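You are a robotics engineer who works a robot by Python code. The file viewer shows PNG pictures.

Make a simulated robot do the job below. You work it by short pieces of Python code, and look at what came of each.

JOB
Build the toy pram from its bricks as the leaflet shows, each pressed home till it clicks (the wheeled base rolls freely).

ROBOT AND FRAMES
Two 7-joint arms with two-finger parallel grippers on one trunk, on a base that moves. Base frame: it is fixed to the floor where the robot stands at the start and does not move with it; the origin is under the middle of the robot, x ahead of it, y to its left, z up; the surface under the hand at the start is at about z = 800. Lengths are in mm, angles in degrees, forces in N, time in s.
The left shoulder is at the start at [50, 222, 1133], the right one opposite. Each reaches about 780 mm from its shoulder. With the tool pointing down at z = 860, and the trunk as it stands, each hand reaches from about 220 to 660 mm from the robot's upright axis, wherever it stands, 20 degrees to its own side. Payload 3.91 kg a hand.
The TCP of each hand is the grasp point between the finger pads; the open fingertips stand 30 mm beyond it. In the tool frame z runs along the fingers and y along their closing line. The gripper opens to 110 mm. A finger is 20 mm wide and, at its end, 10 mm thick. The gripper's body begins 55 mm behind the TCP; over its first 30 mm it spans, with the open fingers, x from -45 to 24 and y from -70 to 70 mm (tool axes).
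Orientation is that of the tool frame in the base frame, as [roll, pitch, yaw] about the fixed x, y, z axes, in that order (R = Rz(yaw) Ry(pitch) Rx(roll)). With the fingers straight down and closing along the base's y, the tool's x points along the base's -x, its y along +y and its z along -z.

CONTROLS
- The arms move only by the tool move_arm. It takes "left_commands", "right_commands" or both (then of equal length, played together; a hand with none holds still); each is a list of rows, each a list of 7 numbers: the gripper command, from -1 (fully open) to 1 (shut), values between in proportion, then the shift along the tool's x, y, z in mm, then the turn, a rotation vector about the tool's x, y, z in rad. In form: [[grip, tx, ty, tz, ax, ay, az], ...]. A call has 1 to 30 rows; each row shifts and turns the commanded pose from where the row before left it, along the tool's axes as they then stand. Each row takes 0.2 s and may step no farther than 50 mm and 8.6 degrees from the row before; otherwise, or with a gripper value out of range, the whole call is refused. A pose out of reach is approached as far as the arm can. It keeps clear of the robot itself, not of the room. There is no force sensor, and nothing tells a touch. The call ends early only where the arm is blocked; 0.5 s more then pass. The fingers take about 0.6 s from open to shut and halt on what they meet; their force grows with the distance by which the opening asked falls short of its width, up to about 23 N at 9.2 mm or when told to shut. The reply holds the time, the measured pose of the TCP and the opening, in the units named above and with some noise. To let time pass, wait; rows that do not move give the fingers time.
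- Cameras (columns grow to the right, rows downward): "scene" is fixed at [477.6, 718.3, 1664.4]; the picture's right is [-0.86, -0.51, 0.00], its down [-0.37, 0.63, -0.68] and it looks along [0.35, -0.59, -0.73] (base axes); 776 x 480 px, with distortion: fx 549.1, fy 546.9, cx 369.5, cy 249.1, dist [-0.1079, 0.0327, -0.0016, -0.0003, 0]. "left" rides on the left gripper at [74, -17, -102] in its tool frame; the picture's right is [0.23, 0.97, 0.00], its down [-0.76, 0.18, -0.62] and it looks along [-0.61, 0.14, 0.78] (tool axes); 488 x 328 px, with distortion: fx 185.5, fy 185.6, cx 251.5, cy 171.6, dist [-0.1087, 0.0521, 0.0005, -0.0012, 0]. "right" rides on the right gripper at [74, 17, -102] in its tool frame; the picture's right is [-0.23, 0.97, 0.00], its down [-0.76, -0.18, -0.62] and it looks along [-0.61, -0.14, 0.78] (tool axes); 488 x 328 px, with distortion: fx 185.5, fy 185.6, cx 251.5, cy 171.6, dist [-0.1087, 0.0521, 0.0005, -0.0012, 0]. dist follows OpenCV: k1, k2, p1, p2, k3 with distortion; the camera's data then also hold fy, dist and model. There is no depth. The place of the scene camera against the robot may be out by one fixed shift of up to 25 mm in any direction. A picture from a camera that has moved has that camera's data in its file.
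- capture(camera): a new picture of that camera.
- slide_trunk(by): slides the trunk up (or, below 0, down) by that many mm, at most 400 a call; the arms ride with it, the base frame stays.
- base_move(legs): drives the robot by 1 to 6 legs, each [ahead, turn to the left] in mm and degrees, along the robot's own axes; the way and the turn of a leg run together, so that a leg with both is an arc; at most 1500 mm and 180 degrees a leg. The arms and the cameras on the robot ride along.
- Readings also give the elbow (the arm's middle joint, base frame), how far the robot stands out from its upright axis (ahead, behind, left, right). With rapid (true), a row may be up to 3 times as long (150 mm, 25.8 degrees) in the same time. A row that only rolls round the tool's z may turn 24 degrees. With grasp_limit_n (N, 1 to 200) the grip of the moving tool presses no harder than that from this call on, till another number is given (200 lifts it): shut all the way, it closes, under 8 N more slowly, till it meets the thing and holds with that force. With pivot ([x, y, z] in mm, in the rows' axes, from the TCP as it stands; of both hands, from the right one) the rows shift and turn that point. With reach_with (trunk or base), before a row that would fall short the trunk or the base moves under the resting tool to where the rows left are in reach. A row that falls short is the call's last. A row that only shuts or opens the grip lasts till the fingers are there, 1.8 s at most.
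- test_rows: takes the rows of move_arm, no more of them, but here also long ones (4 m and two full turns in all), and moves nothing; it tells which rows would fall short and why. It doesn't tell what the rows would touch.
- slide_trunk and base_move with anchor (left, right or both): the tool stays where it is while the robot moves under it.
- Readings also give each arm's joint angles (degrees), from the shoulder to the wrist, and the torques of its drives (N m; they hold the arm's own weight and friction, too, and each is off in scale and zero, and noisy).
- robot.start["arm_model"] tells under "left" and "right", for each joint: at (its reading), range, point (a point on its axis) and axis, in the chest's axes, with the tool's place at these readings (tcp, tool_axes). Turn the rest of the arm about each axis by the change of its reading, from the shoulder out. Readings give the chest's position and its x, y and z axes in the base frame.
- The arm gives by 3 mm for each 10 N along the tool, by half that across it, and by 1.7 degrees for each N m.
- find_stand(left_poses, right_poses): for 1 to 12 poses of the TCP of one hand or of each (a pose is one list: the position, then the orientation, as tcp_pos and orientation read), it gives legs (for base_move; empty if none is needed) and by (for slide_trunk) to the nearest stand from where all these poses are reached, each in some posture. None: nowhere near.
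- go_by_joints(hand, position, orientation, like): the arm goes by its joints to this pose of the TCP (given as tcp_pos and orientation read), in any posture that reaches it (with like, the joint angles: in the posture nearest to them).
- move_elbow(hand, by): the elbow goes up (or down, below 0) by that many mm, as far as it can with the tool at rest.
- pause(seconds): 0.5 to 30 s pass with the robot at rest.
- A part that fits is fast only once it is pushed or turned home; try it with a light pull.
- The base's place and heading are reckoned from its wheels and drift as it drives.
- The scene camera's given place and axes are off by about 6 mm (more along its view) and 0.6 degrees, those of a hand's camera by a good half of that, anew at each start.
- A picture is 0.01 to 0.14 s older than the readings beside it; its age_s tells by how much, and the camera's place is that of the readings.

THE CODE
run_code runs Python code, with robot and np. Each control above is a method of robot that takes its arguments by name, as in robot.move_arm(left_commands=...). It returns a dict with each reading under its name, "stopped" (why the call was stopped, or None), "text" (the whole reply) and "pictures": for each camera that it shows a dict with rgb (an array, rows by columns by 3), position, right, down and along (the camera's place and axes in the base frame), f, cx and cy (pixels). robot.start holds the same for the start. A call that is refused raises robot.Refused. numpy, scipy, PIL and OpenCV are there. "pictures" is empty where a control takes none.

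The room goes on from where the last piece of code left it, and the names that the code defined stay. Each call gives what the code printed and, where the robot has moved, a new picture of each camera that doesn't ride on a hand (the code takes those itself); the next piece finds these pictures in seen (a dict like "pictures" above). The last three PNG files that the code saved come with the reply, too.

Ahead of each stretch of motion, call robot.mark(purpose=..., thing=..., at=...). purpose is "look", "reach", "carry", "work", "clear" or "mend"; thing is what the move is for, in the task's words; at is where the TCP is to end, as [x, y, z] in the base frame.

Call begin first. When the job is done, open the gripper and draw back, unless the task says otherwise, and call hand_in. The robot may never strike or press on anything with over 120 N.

Request:
begin()

```text
The code runs in /workdir/runs/start0.
time_s: 0.0
left_tcp_pos: [399.9, 238.8, 1069.6]
left_orientation: [-180.0, 0.0, -180.0]
left_grip_width: 109.9
left_joint angles: [93.7, 54.2, -69.6, 109.1, 100.3, -111.2, 57.3]
left_joint torques: [10.7, -0.24, 5.35, -0.15, 0.04, -0.01, -0.01]
left_elbow: [241.3, 450.7, 1153.4]
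right_tcp_pos: [461.1, -61.2, 1054.9]
right_orientation: [179.9, 0.1, 179.9]
right_grip_width: 110.0
right_joint angles: [104.8, 21.6, -89.3, 86.0, -76.7, 96.9, -114.5]
right_joint torques: [14.74, 0.17, 5.74, -1.59, 0.2, 0.01, 0.01]
right_elbow: [324.3, -313.8, 1205.4]
trunk travel left (down, up): [-375.0, 107.0]
robot x, y, heading: [-2.8, -1.6, 0.1]
stands out: [506.0, 293.0, 522.0, 372.0]
chest position: [-0.5, -0.2, 1132.9]
chest axes: [[1.0, 0.0, 0.0], [0.0, 1.0, 0.0], [0.0, 0.0, 1.0]]
at 0 s; pictures: scene
```

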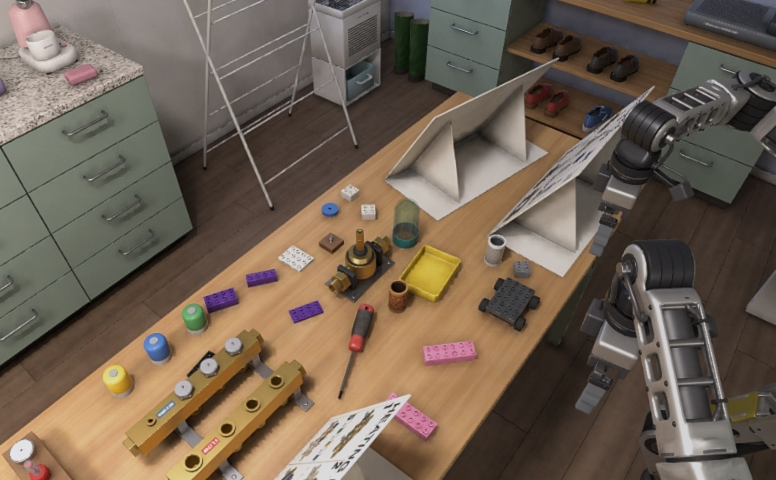

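```python
from PIL import Image
import cv2
print(robot.start.keys())
P={}
for c in ['scene','left','right']:
    r=robot.capture(camera=c)
    p=r['pictures'][c]
    P[c]=p
    print(c,{k:v for k,v in p.items() if k!='rgb'})
    im=Image.fromarray(p['rgb'])
    im.resize((im.width*2,im.height*2),Image.LANCZOS).save(f'{c}.png')
print(robot.start['arm_model'])
```

```text
dict_keys(['stopped', 'text', 'time_s', 'left_tcp_pos', 'left_orientation', 'left_grip_width', 'left_joint angles', 'left_joint torques', 'left_elbow', 'right_tcp_pos', 'right_orientation', 'right_grip_width', 'right_joint angles', 'right_joint torques', 'right_elbow', 'trunk travel left (down, up)', 'robot x, y, heading', 'stands out', 'chest position', 'chest axes', 'pictures', 'arm_model'])
scene {'position': array([ 477.6,  718.3, 1664.4]), 'right': array([-0.8596, -0.511 ,  0.    ]), 'down': array([-0.374 ,  0.6291, -0.6814]), 'along': array([ 0.3482, -0.5857, -0.7319]), 'f': 549.1, 'cx': 369.5, 'cy': 249.1, 'fy': 546.9, 'dist': array([-0.1079,  0.0327, -0.0016, -0.0003,  0.    ]), 'model': 'radial', 'age_s': 0.065}
left {'position': array([ 325.9,  222.1, 1172.7]), 'right': array([-2.294e-01,  9.733e-01, -3.000e-04]), 'down': array([0.7612, 0.1796, 0.6232]), 'along': array([ 0.6066,  0.1427, -0.7821]), 'f': 185.5, 'cx': 251.5, 'cy': 171.6, 'fy': 185.6, 'dist': array([-0.1087,  0.0521,  0.0005, -0.0012,  0.    ]), 'model': 'radial', 'age_s': 0.067}
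right {'position': array([ 389. ,  -43.2, 1157.9]), 'right': array([0.2299, 0.9732, 0.0025]), 'down': array([ 0.7603, -0.1812,  0.6238]), 'along': array([ 0.6075, -0.1415, -0.7816]), 'f': 185.5, 'cx': 251.5, 'cy': 171.6, 'fy': 185.6, 'dist': array([-0.1087,  0.0521,  0.0005, -0.0012,  0.    ]), 'model': 'radial', 'age_s': 0.087}
{'left': {'at': [93.66, 54.25, -69.59, 109.14, 100.25, -111.23, 57.25], 'range': [[-66.0, 170.0], [-23.0, 147.0], [-147.0, 147.0], [2.0, 144.0], [-164.0, 164.0], [-115.0, 115.0], [-172.0, 172.0]], 'point': [[50.0, 157.8, 0.0], [50.0, 222.2, 0.0], [102.1, 294.7, 3.3], [238.3, 452.8, 19.0], [300.6, 392.4, 55.7], [399.5, 238.9, 126.7], [399.5, 238.9, 71.7]], 'axis': [[0.0, -1.0, 0.0], [-0.0638, 0.0, 0.998], [-0.5831, -0.8116, -0.0373], [0.3423, -0.2038, -0.9172], [-0.5048, 0.7834, -0.3624], [-0.8407, -0.5415, 0.0006], [0.0003, 0.0007, 1.0]], 'slides': [False, False, False, False, False, False, False], 'tcp': [399.4, 238.8, -63.3], 'tool_axes': [[-1.0, -0.0006, 0.0003], [-0.0006, 1.0, -0.0007], [-0.0003, -0.0007, -1.0]]}, 'right': {'at': [104.76, 21.58, -89.27, 86.04, -76.69, 96.91, -114.48], 'range': [[-66.0, 170.0], [-23.0, 147.0], [-147.0, 147.0], [2.0, 144.0], [-164.0, 164.0], [-115.0, 115.0], [-172.0, 172.0]], 'point': [[50.0, -157.8, 0.0], [50.0, -222.2, 0.0], [130.3, -255.1, 21.1], [324.7, -313.1, 72.6], [380.2, -238.6, 88.4], [461.2, -61.9, 112.3], [461.3, -61.8, 57.3]], 'axis': [[0.0, -1.0, 0.0], [0.2547, 0.0, -0.967], [0.8992, -0.3679, 0.2368], [-0.2592, -0.0118, 0.9658], [0.4137, 0.9022, 0.122], [-0.909, 0.4168, -0.0005], [0.0012, 0.0013, -1.0]], 'slides': [False, False, False, False, False, False, False], 'tcp': [461.5, -61.7, -77.7], 'tool_axes': [[-1.0, 0.0028, -0.0012], [0.0028, 1.0, 0.0013], [0.0012, 0.0013, -1.0]]}}
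at 0 s; pictures: scene.png, left.png, right.png
```

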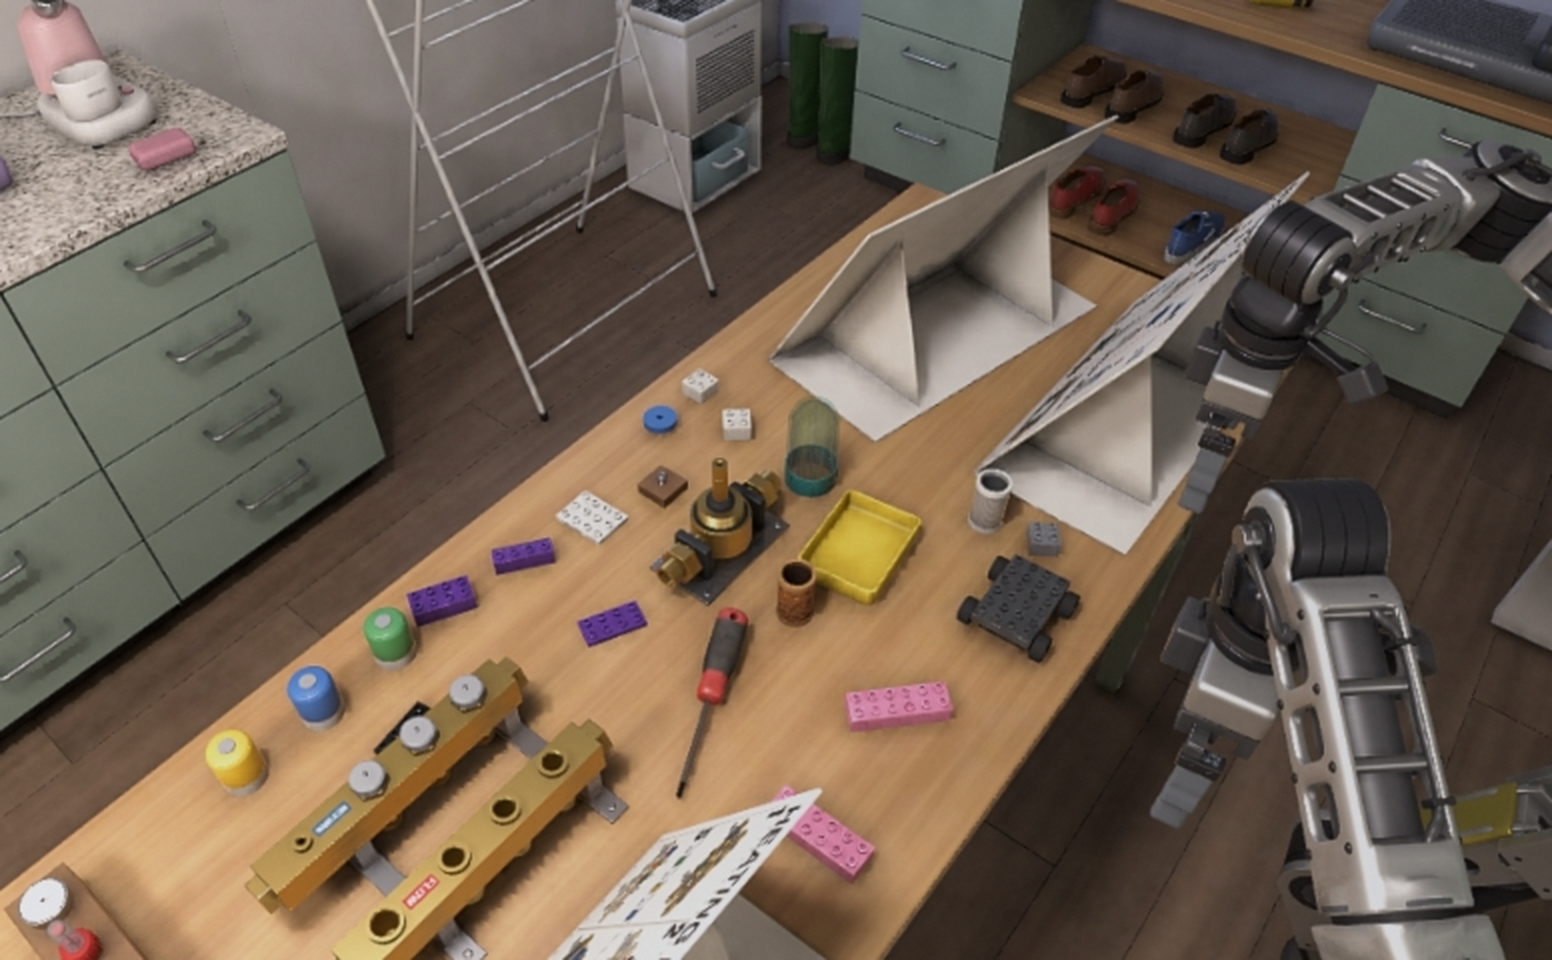

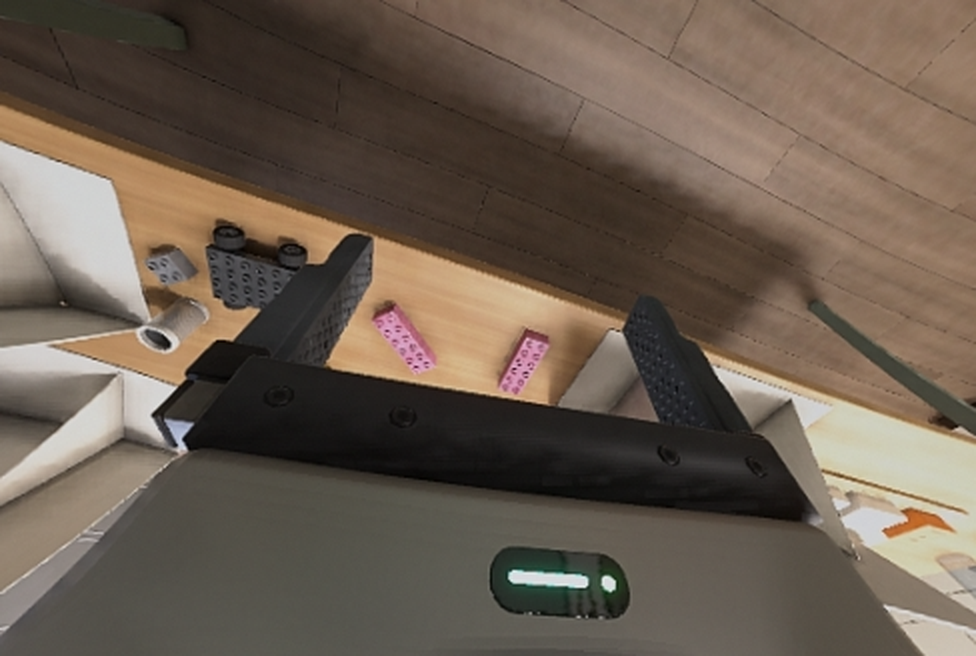

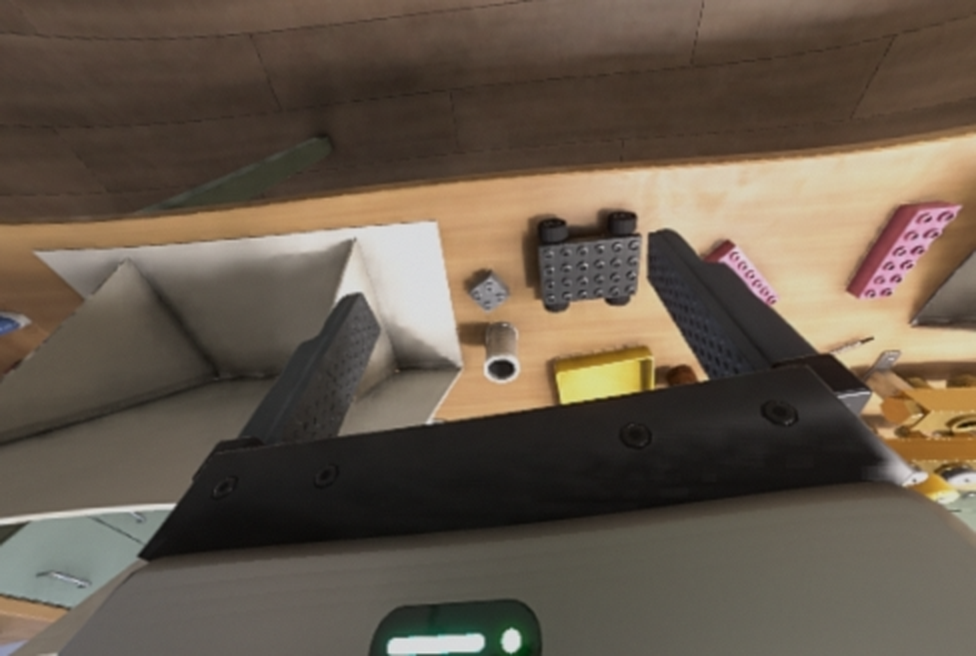

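```python
def K_of(p): return np.array([[p['f'],0,p['cx']],[0,p.get('fy',p['f']),p['cy']],[0,0,1.]])
def R_of(p):
    R=np.array([p['right'],p['down'],p['along']],float)
    u,s,vt=np.linalg.svd(R); return u@vt
def proj(p,X):
    X=np.asarray(X,float); sh=X.shape[:-1]
    Xc=(X.reshape(-1,3)-p['position'])@R_of(p).T
    x=Xc[:,0]/Xc[:,2]; y=Xc[:,1]/Xc[:,2]
    k1,k2,p1,p2,k3=p['dist']; r2=x*x+y*y
    d=1+k1*r2+k2*r2*r2+k3*r2**3
    xd=x*d+2*p1*x*y+p2*(r2+2*x*x); yd=y*d+p1*(r2+2*y*y)+2*p2*x*y
    uv=np.stack([xd*p['f']+p['cx'],yd*p['fy']+p['cy']],-1)
    uv[Xc[:,2]<=1]=-1e4
    return uv.reshape(sh+(2,))
def ray(p,uv):
    uv=np.asarray(uv,float).reshape(-1,1,2)
    n=cv2.undistortPointsIter(uv,K_of(p),np.array(p['dist'],float),None,None,(3,100,1e-10)).reshape(-1,2)
    d=np.c_[n,np.ones(len(n))]@R_of(p)
    return d/np.linalg.norm(d,axis=1,keepdims=True)
def onz(p,uv,z):
    d=ray(p,uv); t=(z-p['position'][2])/d[:,2]
    return p['position']+d*t[:,None]
def topview(p,x0,x1,y0,y1,z,s=2,grid=50,name=None):
    # image up = +x, left = +y
    xs=x1-np.arange(int((x1-x0)*s))/s; ys=y1-np.arange(int((y1-y0)*s))/s
    X,Y=np.meshgrid(xs,ys,indexing='ij')
    uv=proj(p,np.stack([X,Y,np.full_like(X,z)],-1)).astype(np.float32)
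    im=cv2.remap(p['rgb'],uv[...,0],uv[...,1],cv2.INTER_CUBIC)
    im=np.ascontiguousarray(im)
    if grid:
        for x in np.arange(np.ceil(x0/grid)*grid,x1,grid):
            r=int((x1-x)*s); cv2.line(im,(0,r),(12,r),(0,255,255),1); cv2.putText(im,str(int(x)),(14,r+4),0,0.4,(0,255,255),1)
            for y in np.arange(np.ceil(y0/grid)*grid,y1,grid):
                c=int((y1-y)*s); cv2.drawMarker(im,(c,r),(0,255,255),cv2.MARKER_CROSS,5,1)
        for y in np.arange(np.ceil(y0/grid)*grid,y1,grid):
            c=int((y1-y)*s); cv2.putText(im,str(int(y)),(c-12,12),0,0.4,(0,255,255),1)
    if name: Image.fromarray(im).save(name)
    return im
def crop(p,u0,v0,u1,v1,s,name,rot=0):
    im=Image.fromarray(p['rgb'] if isinstance(p,dict) else p).crop((u0,v0,u1,v1)); im=im.resize((int(im.width*s),int(im.height*s)),Image.BICUBIC)
    if rot: im=im.rotate(rot,expand=True)
    im.save(name)
def avgcap(c,n=6):
    ps=[robot.capture(camera=c)['pictures'][c] for i in range(n)]
    p=dict(ps[0]); p['rgb']=np.clip(np.mean([q['rgb'].astype(float) for q in ps],0)+.5,0,255).astype(np.uint8)
    for k in ['position','right','down','along']: p[k]=np.mean([q[k] for q in ps],0)
    return p
S0=avgcap('scene',8)
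topview(S0,300,1300,-700,700,800,s=1.1,grid=100,name='top.png')
crop(S0,470,70,670,290,5,'c1.png')
crop(S0,190,170,570,450,4,'c2.png')
```

```text
at 0 s; pictures: top.png, c1.png, c2.png
```

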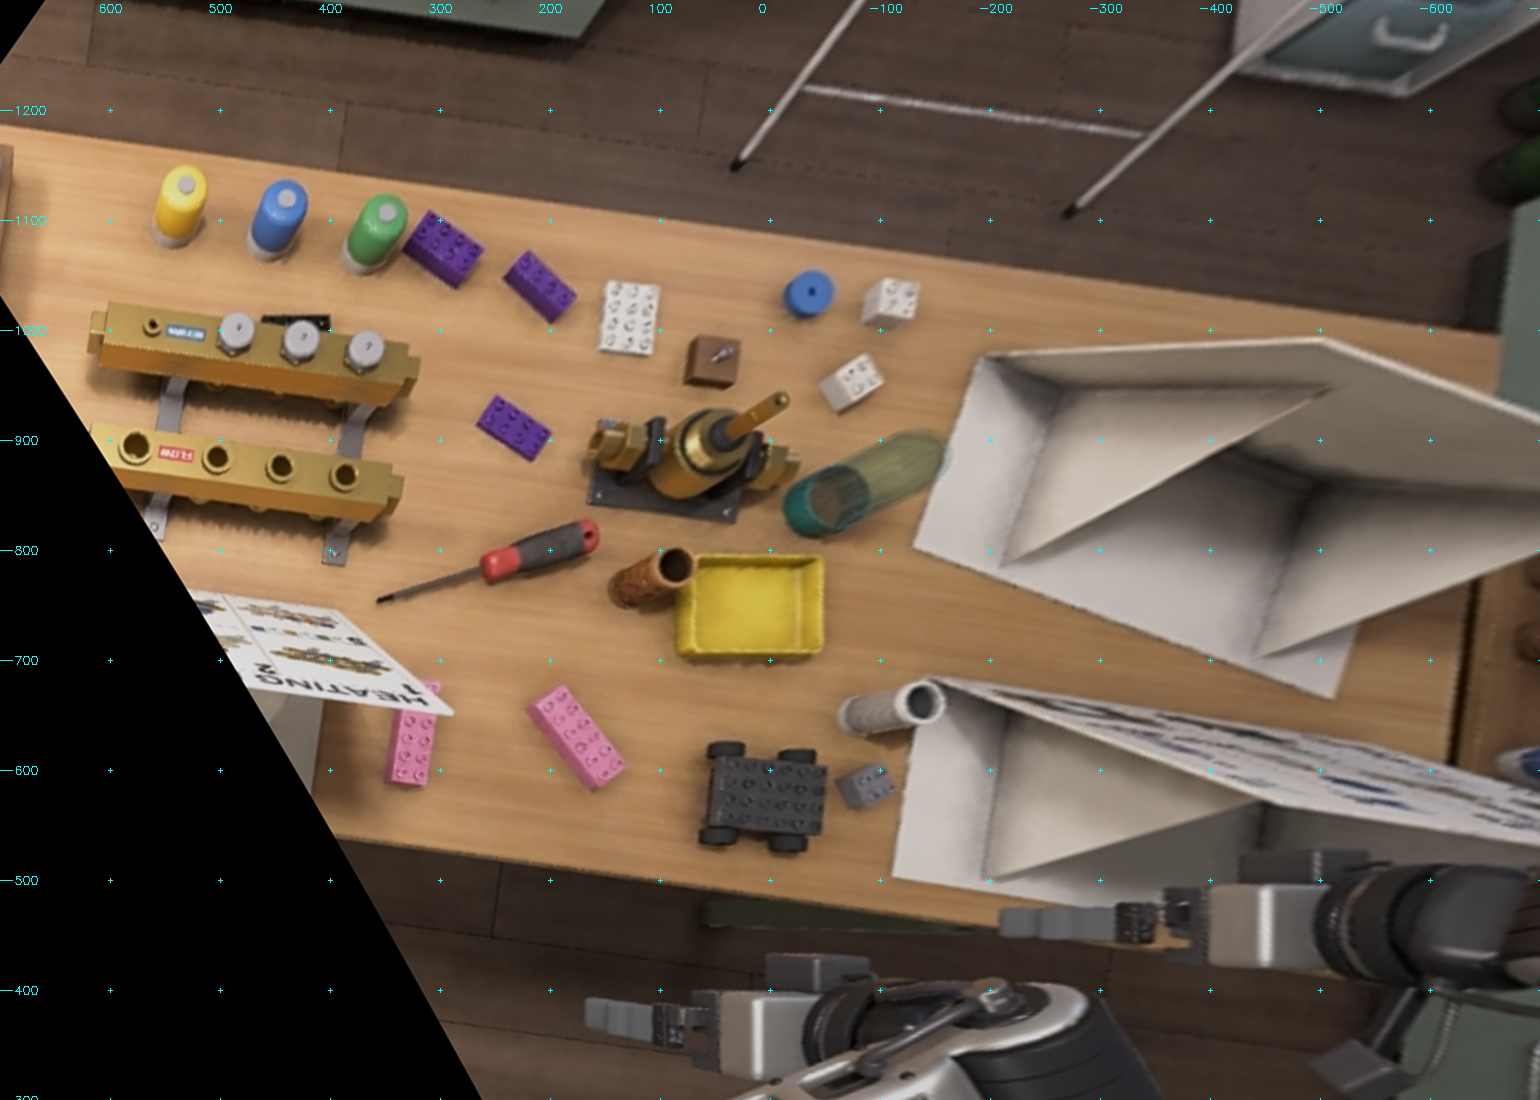

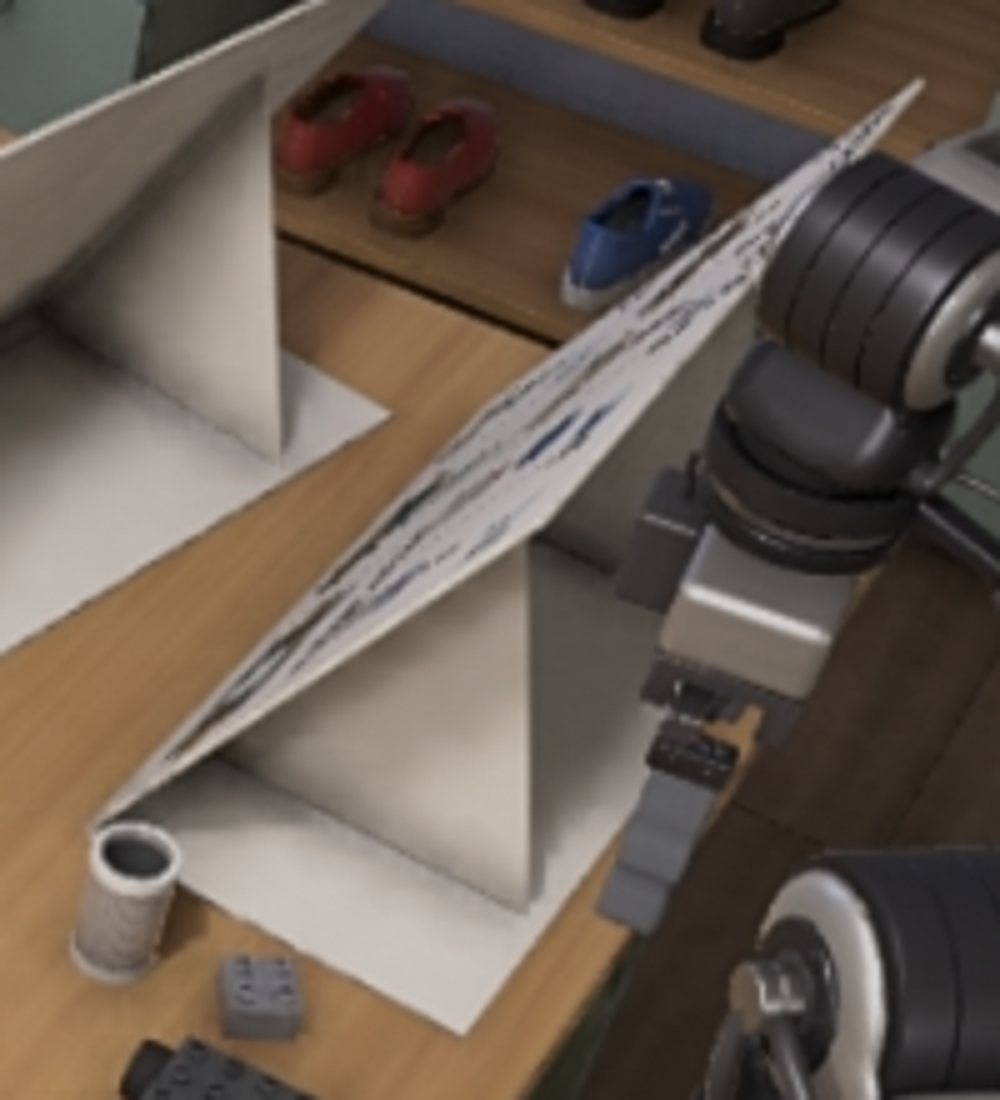

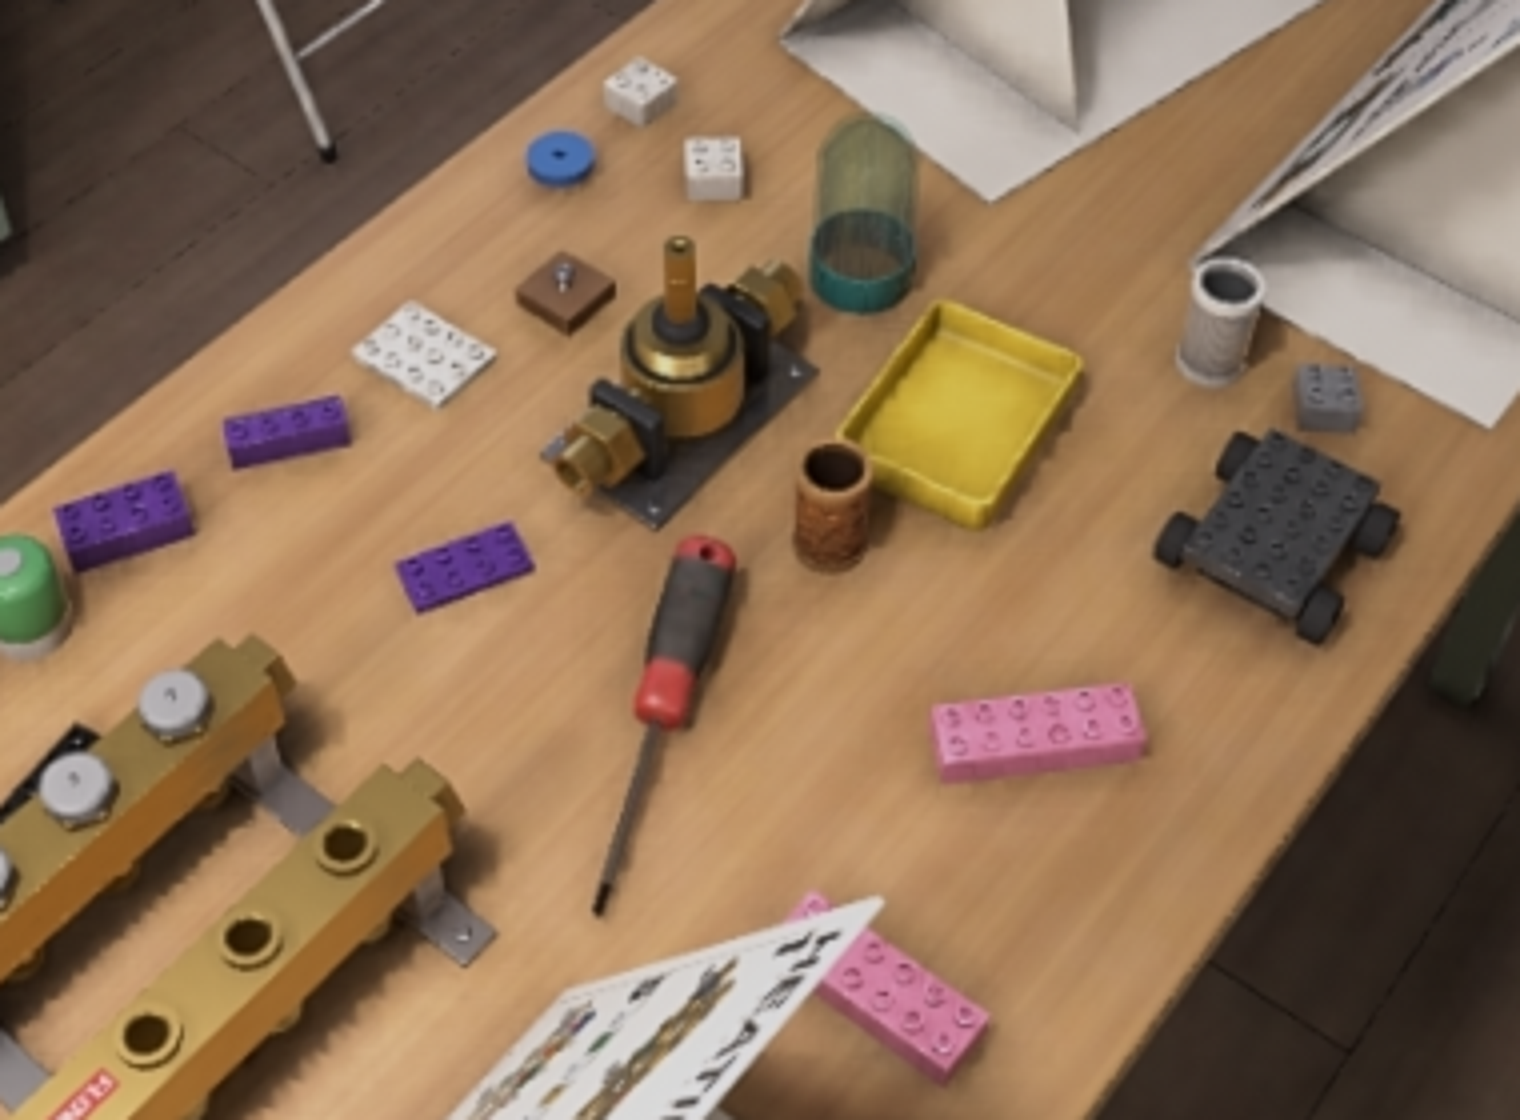

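```python
topview(S0,-600,3000,-2600,1400,0,s=0.35,grid=200,name='floor.png')
L0=avgcap('left',4); R0=avgcap('right',4)
topview(L0,-600,2400,-1500,3000,0,s=0.3,grid=200,name='floorL.png')
topview(L0,0,1600,-800,2400,800,s=0.45,grid=200,name='topL.png')
```

```text
at 0 s; pictures: floor.png, floorL.png, topL.png
```

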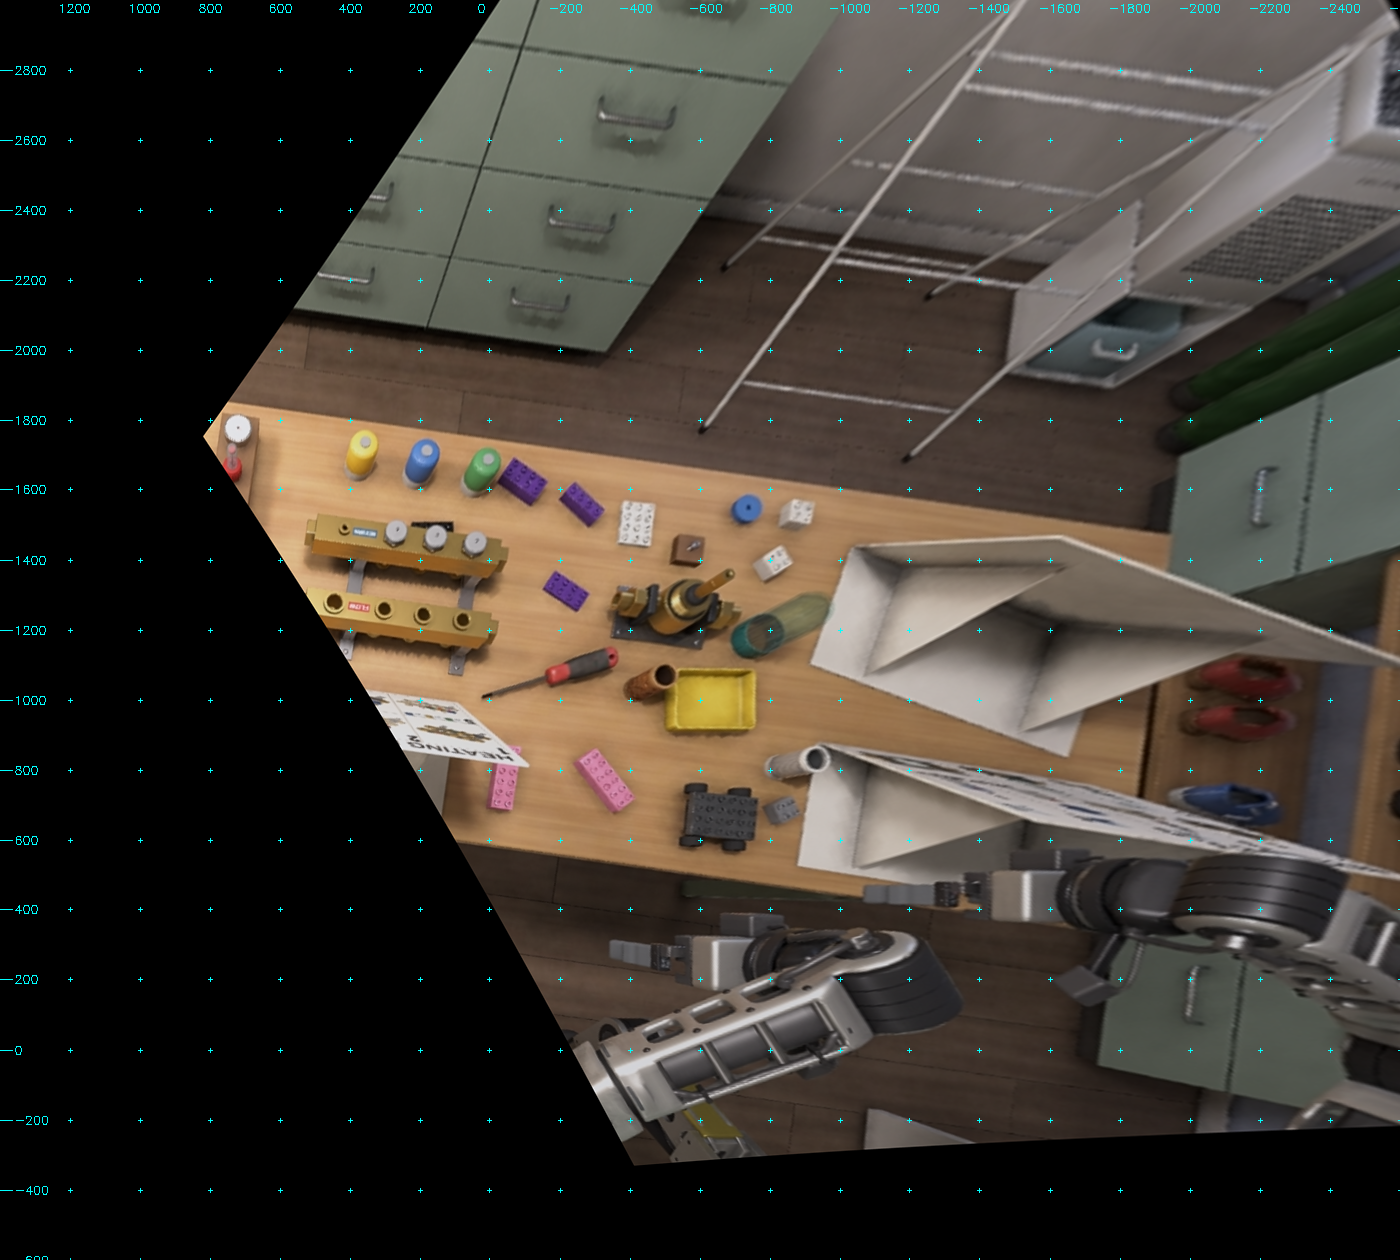

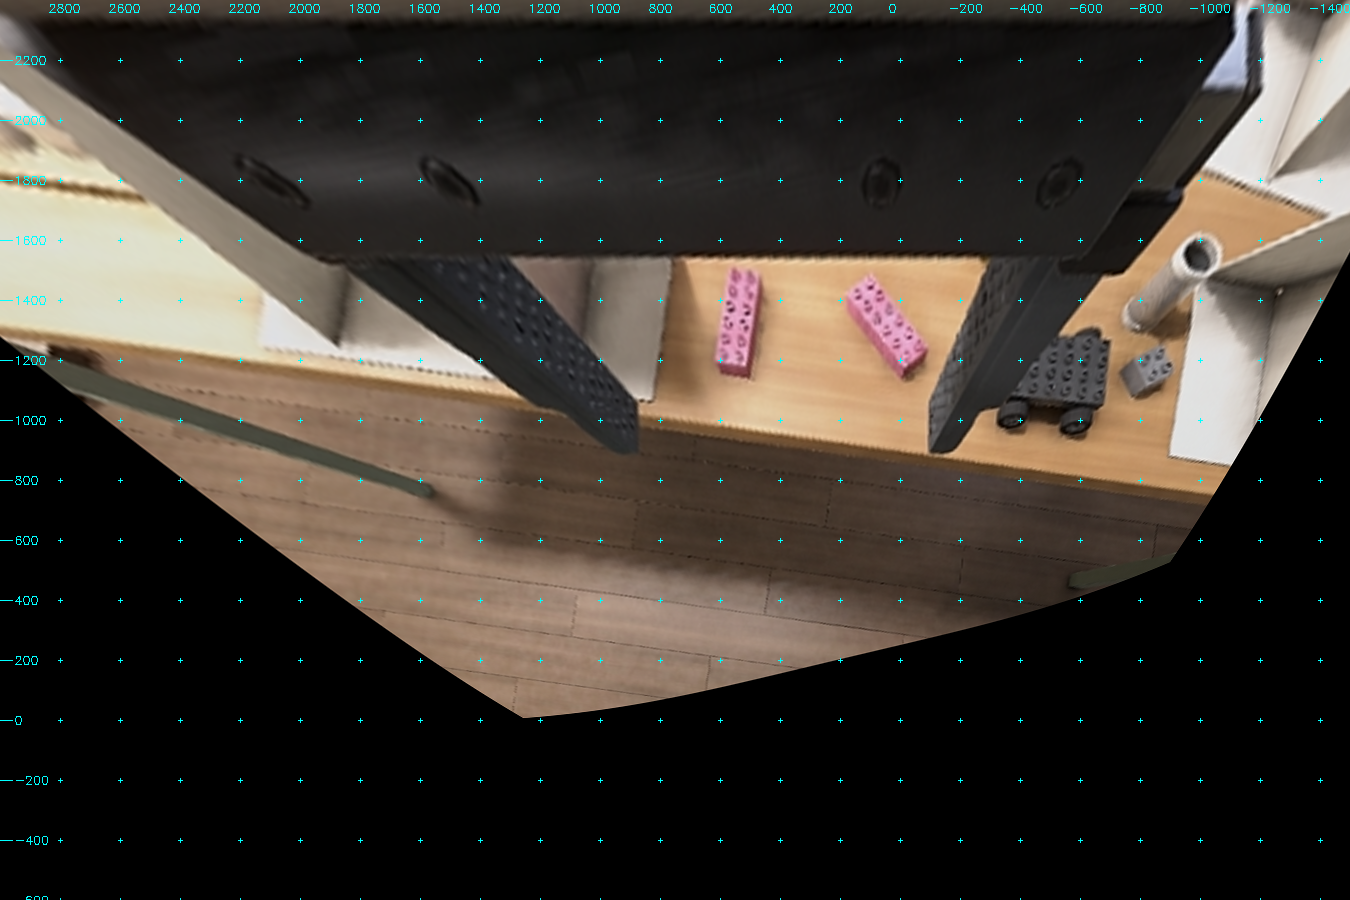

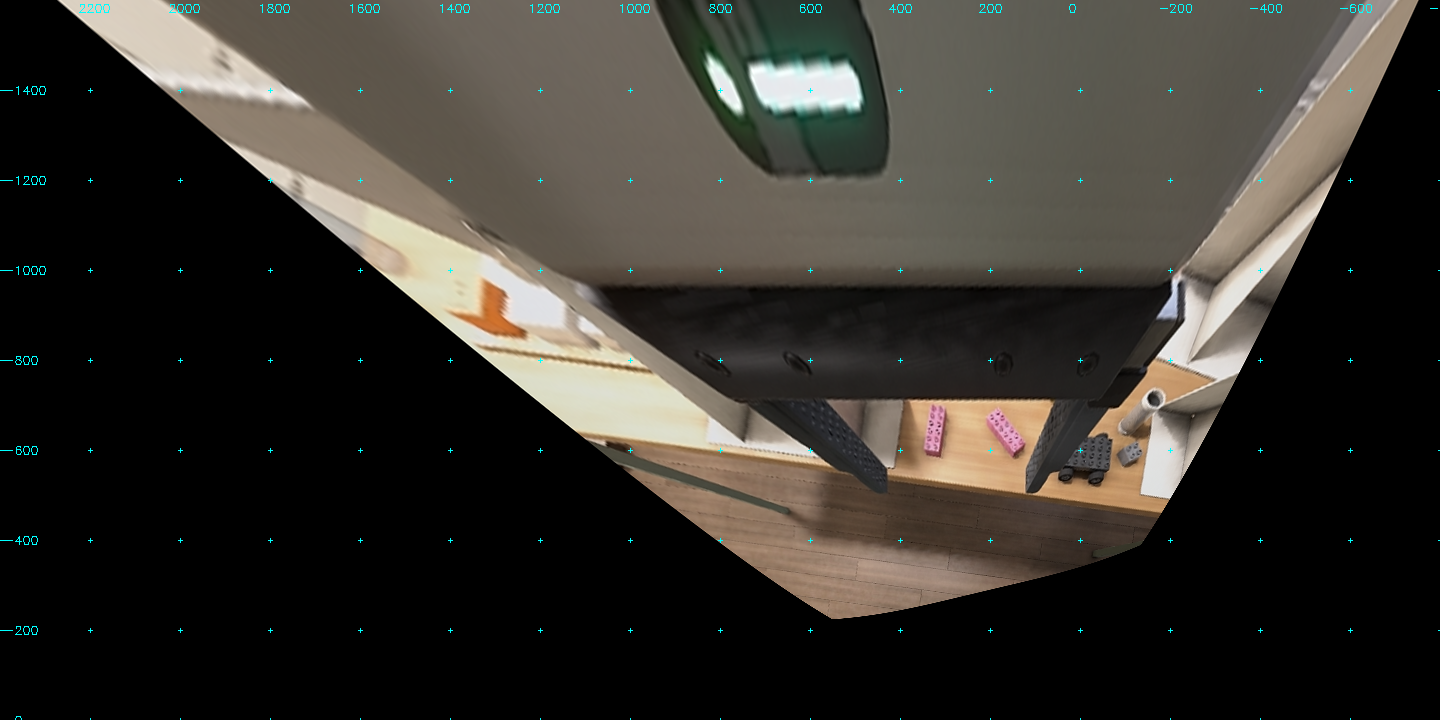

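```python
g=(255*(S0['rgb']/255.)**0.6).astype(np.uint8)
crop(g,560,230,776,480,4,'c1.png')
# leaflet geometry
def tri_vert(p,uv,foot,dirn):
    # point on ray lying in vertical plane through foot with horizontal direction dirn
    d=ray(p,uv)[0]; n=np.array([-dirn[1],dirn[0],0.]); t=(np.array([foot[0],foot[1],0])-p['position'])@n/(d@n); return p['position']+t*d
A=onz(S0,[[386,179],[437.5,219.5],[547.5,153]],800);print(A)
dirn=(A[1]-A[0])[:2];dirn/=np.linalg.norm(dirn)
T1=tri_vert(S0,[433,117],A[0],dirn);T2=tri_vert(S0,[558,58.5],A[2],dirn);print(T1,T2)
B=onz(S0,[[488.5,235.5],[562.5,277]],800);print(B)
d2=(B[1]-B[0])[:2];d2/=np.linalg.norm(d2)
U1=tri_vert(S0,[578.5,175.5],B[0],d2);print(U1)
w=np.array([-d2[1],d2[0],0]); 
if w[1]>0:w=-w
def planeview(p,o,ex,ey,W,H,s,name=None):
    a,b=np.meshgrid(np.arange(int(W*s))/s,np.arange(int(H*s))/s)
    X=o+a[...,None]*ex+b[...,None]*ey
    uv=proj(p,X).astype(np.float32)
    im=cv2.remap(p['rgb'],uv[...,0],uv[...,1],cv2.INTER_CUBIC)
    if name: Image.fromarray(im).save(name)
    return im
ey=(B[0]-U1);H=np.linalg.norm(ey);ey/=H
planeview(S0,U1+w*430-ey*20,-w,ey,450,H+40,2,'c2.png');
print(onz(S0,[[0,445],[200,301],[457,92],[440,480],[596,260],[580,137]],800))
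```

```text
[[ 974.31971899 -196.25365842  800.        ]
 [ 803.24587844 -131.48272208  800.        ]
 [ 664.62342458 -507.26982458  800.        ]]
[ 845.27826184 -147.39676727 1050.27493189] [ 701.98645657 -521.41598836 1052.20667995]
[[ 683.45370303 -143.44374222  800.        ]
 [ 502.80866754 -109.93541883  800.        ]]
[ 541.39539252 -117.09297208 1050.72271539]
[[1191.65426128  734.65221784  800.        ]
 [1106.93974436  321.87160645  800.        ]
 [ 992.58507404 -658.13178718  800.        ]
 [ 539.66545306  397.39732964  800.        ]
 [ 453.54108223 -194.30176014  800.        ]
 [ 609.73359807 -625.72866181  800.        ]]
at 0 s; pictures: c1.png, c2.png
```

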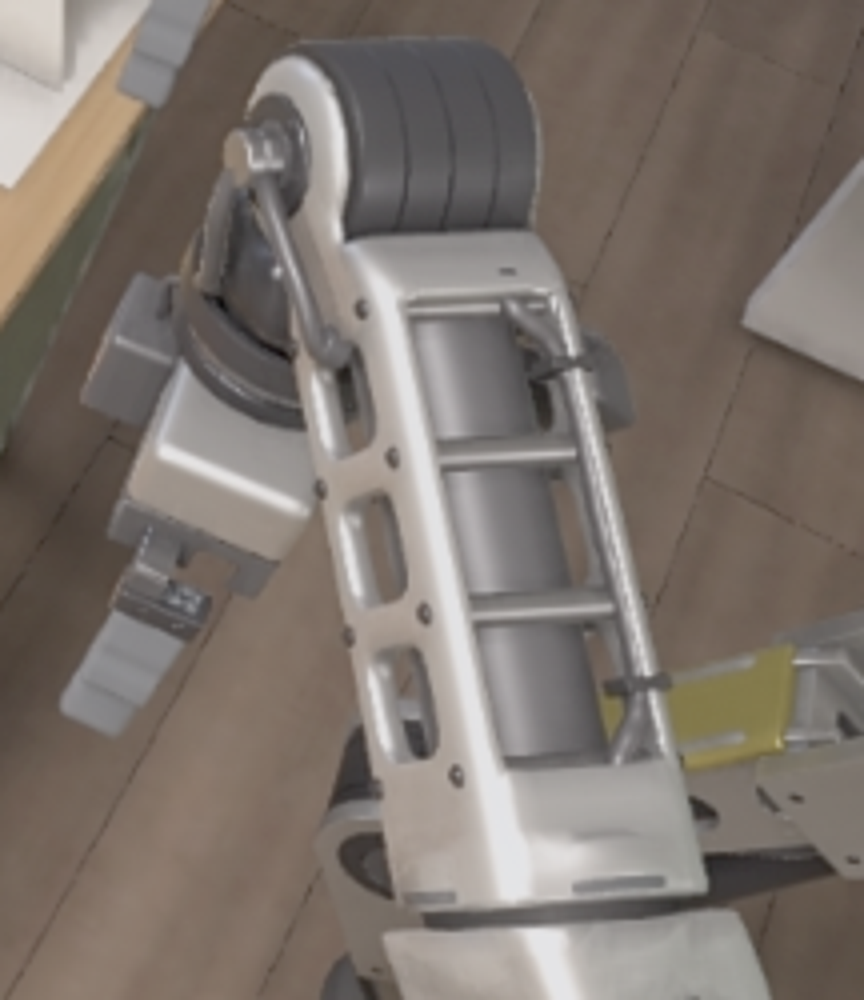

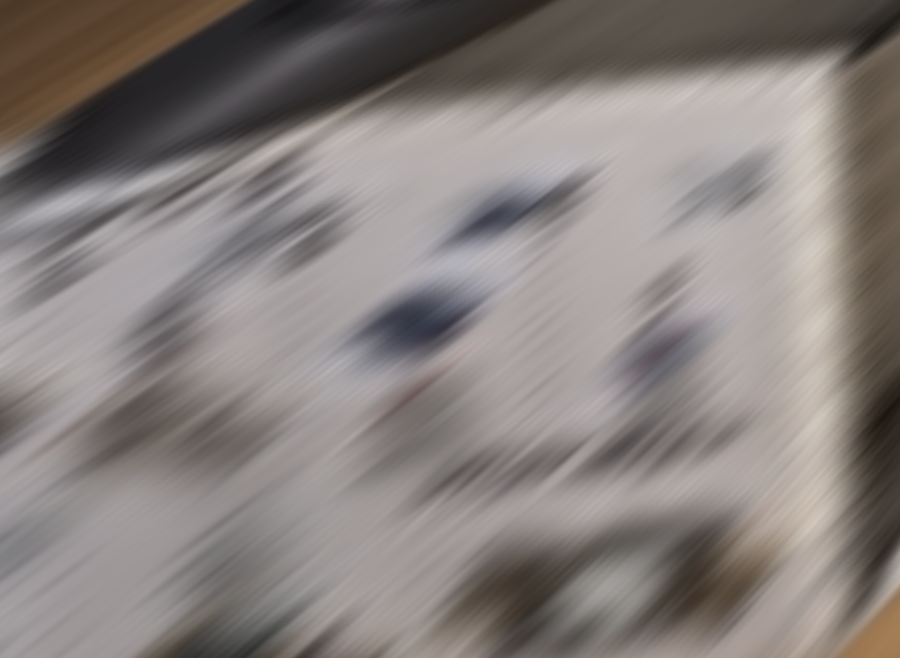

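```python
def ony(p,uv,y):
    d=ray(p,uv); t=(y-p['position'][1])/d[:,1]
    return p['position']+d*t[:,None]
for y in [0,50,80,120]:
    print(y,np.round(ony(S0,[[652,446],[640,440],[643,473],[740,403],[757,430],[775,395]],y)).tolist())
from scipy.spatial.transform import Rotation as Rot
def rpy(R): return Rot.from_matrix(R).as_euler('xyz',degrees=True).tolist()
def Rm(o): return Rot.from_euler('xyz',o,degrees=True).as_matrix()
Rdown=Rm([180,0,180])
def Rz(a): return Rot.from_euler('z',a,degrees=True).as_matrix()
def Ry(a): return Rot.from_euler('y',a,degrees=True).as_matrix()
def Rx(a): return Rot.from_euler('x',a,degrees=True).as_matrix()
for pos in [[1020,-105,830],[1065,300,830],[945,-70,830],[575,0,850]]:
    for tilt in [0,30]:
        R=Ry(-tilt)@Rdown
        r=robot.find_stand(right_poses=[pos+rpy(R)])
        print(pos,tilt,r['text'] if isinstance(r,dict) else r)
print(r)
```

```text
0 [[185.0, 0.0, 525.0], [212.0, 0.0, 527.0], [156.0, 0.0, 401.0], [123.0, 0.0, 783.0], [65.0, 0.0, 730.0], [91.0, 0.0, 841.0]]
50 [[205.0, 50.0, 605.0], [231.0, 50.0, 606.0], [179.0, 50.0, 489.0], [147.0, 50.0, 845.0], [93.0, 50.0, 795.0], [118.0, 50.0, 898.0]]
80 [[217.0, 80.0, 652.0], [242.0, 80.0, 654.0], [192.0, 80.0, 541.0], [162.0, 80.0, 881.0], [111.0, 80.0, 834.0], [134.0, 80.0, 933.0]]
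120 [[234.0, 120.0, 716.0], [257.0, 120.0, 717.0], [210.0, 120.0, 612.0], [182.0, 120.0, 931.0], [134.0, 120.0, 886.0], [156.0, 120.0, 979.0]]
[1020, -105, 830] 0 legs: [[0.0, 26.6], [335.4, 0.0], [0.0, 33.4]]
by: -100.0
[1020, -105, 830] 30 legs: [[0.0, 14.0], [309.2, 0.0], [0.0, 16.0]]
by: -100.0
[1065, 300, 830] 0 legs: [[0.0, 45.0], [424.3, 0.0], [0.0, 15.0]]
by: -100.0
[1065, 300, 830] 30 legs: [[0.0, 45.0], [424.3, 0.0], [0.0, 15.0]]
by: -100.0
[945, -70, 830] 0 legs: [[0.0, 26.6], [335.4, 0.0], [0.0, 33.4]]
by: 0.0
[945, -70, 830] 30 legs: [[0.0, 14.0], [309.2, 0.0], [0.0, 1.0]]
by: 0.0
[575, 0, 850] 0 legs: [[150.0, 0.0]]
by: 0.0
[575, 0, 850] 30 legs: [[75.0, 0.0]]
by: 0.0
{'stopped': None, 'text': 'legs: [[75.0, 0.0]]\nby: 0.0', 'legs': [[75.0, 0.0]], 'by': 0.0, 'pictures': {}}
at 0 s; pictures: scene
```

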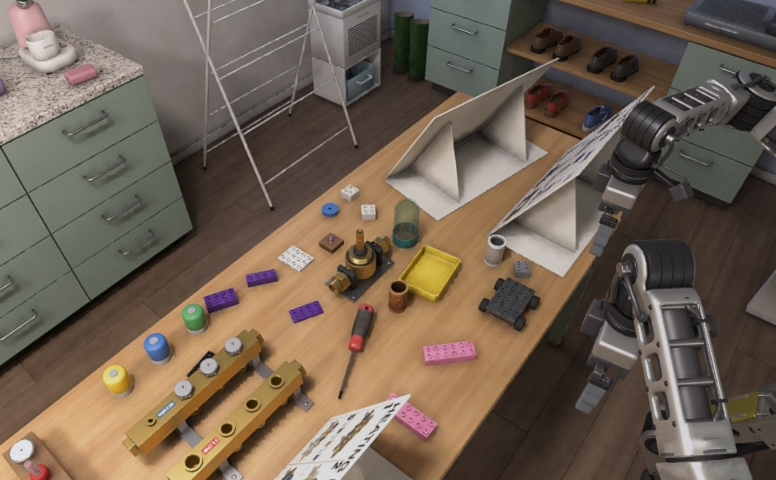

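```python
from scipy.optimize import least_squares
AM=robot.start['arm_model']
def fk(h,q):
    m=AM[h]; T=np.eye(4); pts=[]
    for i in range(7):
        a=np.array(m['axis'][i],float);a/=np.linalg.norm(a);p=np.array(m['point'][i],float)
        pts.append(T[:3,:3]@p+T[:3,3])
        R=Rot.from_rotvec(a*np.radians(q[i]-m['at'][i])).as_matrix()
        E=np.eye(4);E[:3,:3]=R;E[:3,3]=p-R@p
        T=T@E
    R0=np.array(m['tool_axes'],float).T
    u,s,vt=np.linalg.svd(R0);R0=u@vt
    return T[:3,:3]@np.array(m['tcp'])+T[:3,3],T[:3,:3]@R0,np.array(pts)
def ik(h,pos,R,stand,cz,q0,w=0.02):
    # stand=(x,y,heading)
    Rb=Rz(stand[2]);o=np.array([stand[0],stand[1],cz])
    pc=Rb.T@(np.array(pos,float)-o);Rc=Rb.T@R
    rg=np.array(AM[h]['range']);q0=np.clip(np.array(q0,float),rg[:,0]+2.1,rg[:,1]-2.1)
    def f(q):
        p,Rr,_=fk(h,q)
        return np.r_[p-pc,200*Rot.from_matrix(Rr.T@Rc).as_rotvec(),w*(q-q0)]
    s=least_squares(f,q0,bounds=(rg[:,0]+2,rg[:,1]-2))
    pts=fk(h,s.x)[2]@Rb.T+o
    return s.x,np.linalg.norm(s.fun[:6]),pts
CAM={'right':(np.array([74,17,-102.]),np.array([[-0.2286,0.9735,0],[-0.7612,-0.1787,-0.6234],[-0.6069,-0.1425,0.7819]])),
     'left':(np.array([74,-17,-102.]),np.array([[0.2286,0.9735,0],[-0.7612,0.1787,-0.6234],[-0.6069,0.1425,0.7819]]))}
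def vcam(h,pos,R):
    p=dict(P[h]);t,Rc=CAM[h]
    p['position']=np.array(pos)+R@t;p['right'],p['down'],p['along']=Rc@R.T
    return p
# what the gripper hides: look at a brightened hand picture
crop((255*(R0['rgb']/255.)**0.6).astype(np.uint8),0,0,488,328,2,'c1.png')
LB0=A[0];LT0=T1;LT1=T2;LB1=A[0]+(A[2]-A[1])
LC=np.array([LT1,LT0,LB0,LB1]);print(LC.round())
q0=AM['right']['at']
for stand in [(245,-110,82),(255,-50,82),(270,60,82)]:
  for wr,yaw,tilt in [((985,-340,1230),-20,15),((985,-340,1230),-20,22),((1000,-280,1220),0,20),((1020,-200,1220),20,20)]:
    R=Rz(yaw)@Ry(tilt)@Rz(180)@Rdown
    pos=np.array(wr)+R[:,2]*190
    q,e,pts=ik('right',pos,R,stand,1238,q0)
    print(stand,wr,yaw,tilt,'err',round(e,1),q.round(),pts[3].round(),pos.round(),proj(vcam('right',pos,R),LC).round().tolist())
```

```text
[[ 702. -521. 1052.]
 [ 845. -147. 1050.]
 [ 974. -196.  800.]
 [ 836. -572.  800.]]
(245, -110, 82) (985, -340, 1230) -20 15 err 69.2 [  32.  106. -145.   31. -162.  -90. -170.] [ 752. -182. 1289.] [ 939. -323. 1046.] [[513.0, 209.0], [185.0, 246.0], [169.0, 70.0], [438.0, -10.0]]
(245, -110, 82) (985, -340, 1230) -20 22 err 70.9 [  33.  107. -145.   31. -162.  -96. -170.] [ 750. -185. 1291.] [ 918. -316. 1054.] [[511.0, 180.0], [178.0, 226.0], [150.0, 34.0], [501.0, -118.0]]
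(245, -110, 82) (1000, -280, 1220) 0 20 err 111.3 [  28.   95. -145.   16. -162. -102. -170.] [ 763. -155. 1245.] [ 935. -280. 1041.] [[428.0, 220.0], [161.0, 231.0], [170.0, 12.0], [422.0, 46.0]]
(245, -110, 82) (1020, -200, 1220) 20 20 err 144.3 [ -64.   91.  -51.    4. -162. -108. -170.] [ 767. -136. 1223.] [ 959. -222. 1041.] [[373.0, 238.0], [174.0, 227.0], [220.0, 12.0], [384.0, 111.0]]
(255, -50, 82) (985, -340, 1230) -20 15 err 95.0 [  28.  110. -145.   40. -162.  -81. -170.] [ 755. -127. 1310.] [ 939. -323. 1046.] [[513.0, 209.0], [185.0, 246.0], [169.0, 70.0], [438.0, -10.0]]
(255, -50, 82) (985, -340, 1230) -20 22 err 98.0 [  29.  111. -145.   40. -162.  -88. -170.] [ 753. -130. 1313.] [ 918. -316. 1054.] [[511.0, 180.0], [178.0, 226.0], [150.0, 34.0], [501.0, -118.0]]
(255, -50, 82) (1000, -280, 1220) 0 20 err 135.7 [  24.  100. -145.   26. -162.  -94. -170.] [ 770. -103. 1266.] [ 935. -280. 1041.] [[428.0, 220.0], [161.0, 231.0], [170.0, 12.0], [422.0, 46.0]]
(255, -50, 82) (1020, -200, 1220) 20 20 err 162.7 [ -45.   87.  -76.    4. -162. -105. -170.] [ 773.  -93. 1211.] [ 959. -222. 1041.] [[373.0, 238.0], [174.0, 227.0], [220.0, 12.0], [384.0, 111.0]]
(270, 60, 82) (985, -340, 1230) -20 15 err 151.1 [  19.  113. -145.   54. -162.  -63. -170.] [ 766.  -10. 1331.] [ 939. -323. 1046.] [[513.0, 209.0], [185.0, 246.0], [169.0, 70.0], [438.0, -10.0]]
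(270, 60, 82) (985, -340, 1230) -20 22 err 156.2 [  20.  114. -145.   54. -162.  -70. -170.] [ 764.  -12. 1337.] [ 918. -316. 1054.] [[511.0, 180.0], [178.0, 226.0], [150.0, 34.0], [501.0, -118.0]]
(270, 60, 82) (1000, -280, 1220) 0 20 err 180.9 [  14.  102. -145.   42. -162.  -74. -170.] [ 783.    9. 1285.] [ 935. -280. 1041.] [[428.0, 220.0], [161.0, 231.0], [170.0, 12.0], [422.0, 46.0]]
(270, 60, 82) (1020, -200, 1220) 20 20 err 196.4 [ -64.   80.  -68.    4. -162.  -95. -170.] [ 775.  -22. 1200.] [ 959. -222. 1041.] [[373.0, 238.0], [174.0, 227.0], [220.0, 12.0], [384.0, 111.0]]
at 0 s; pictures: c1.png
```

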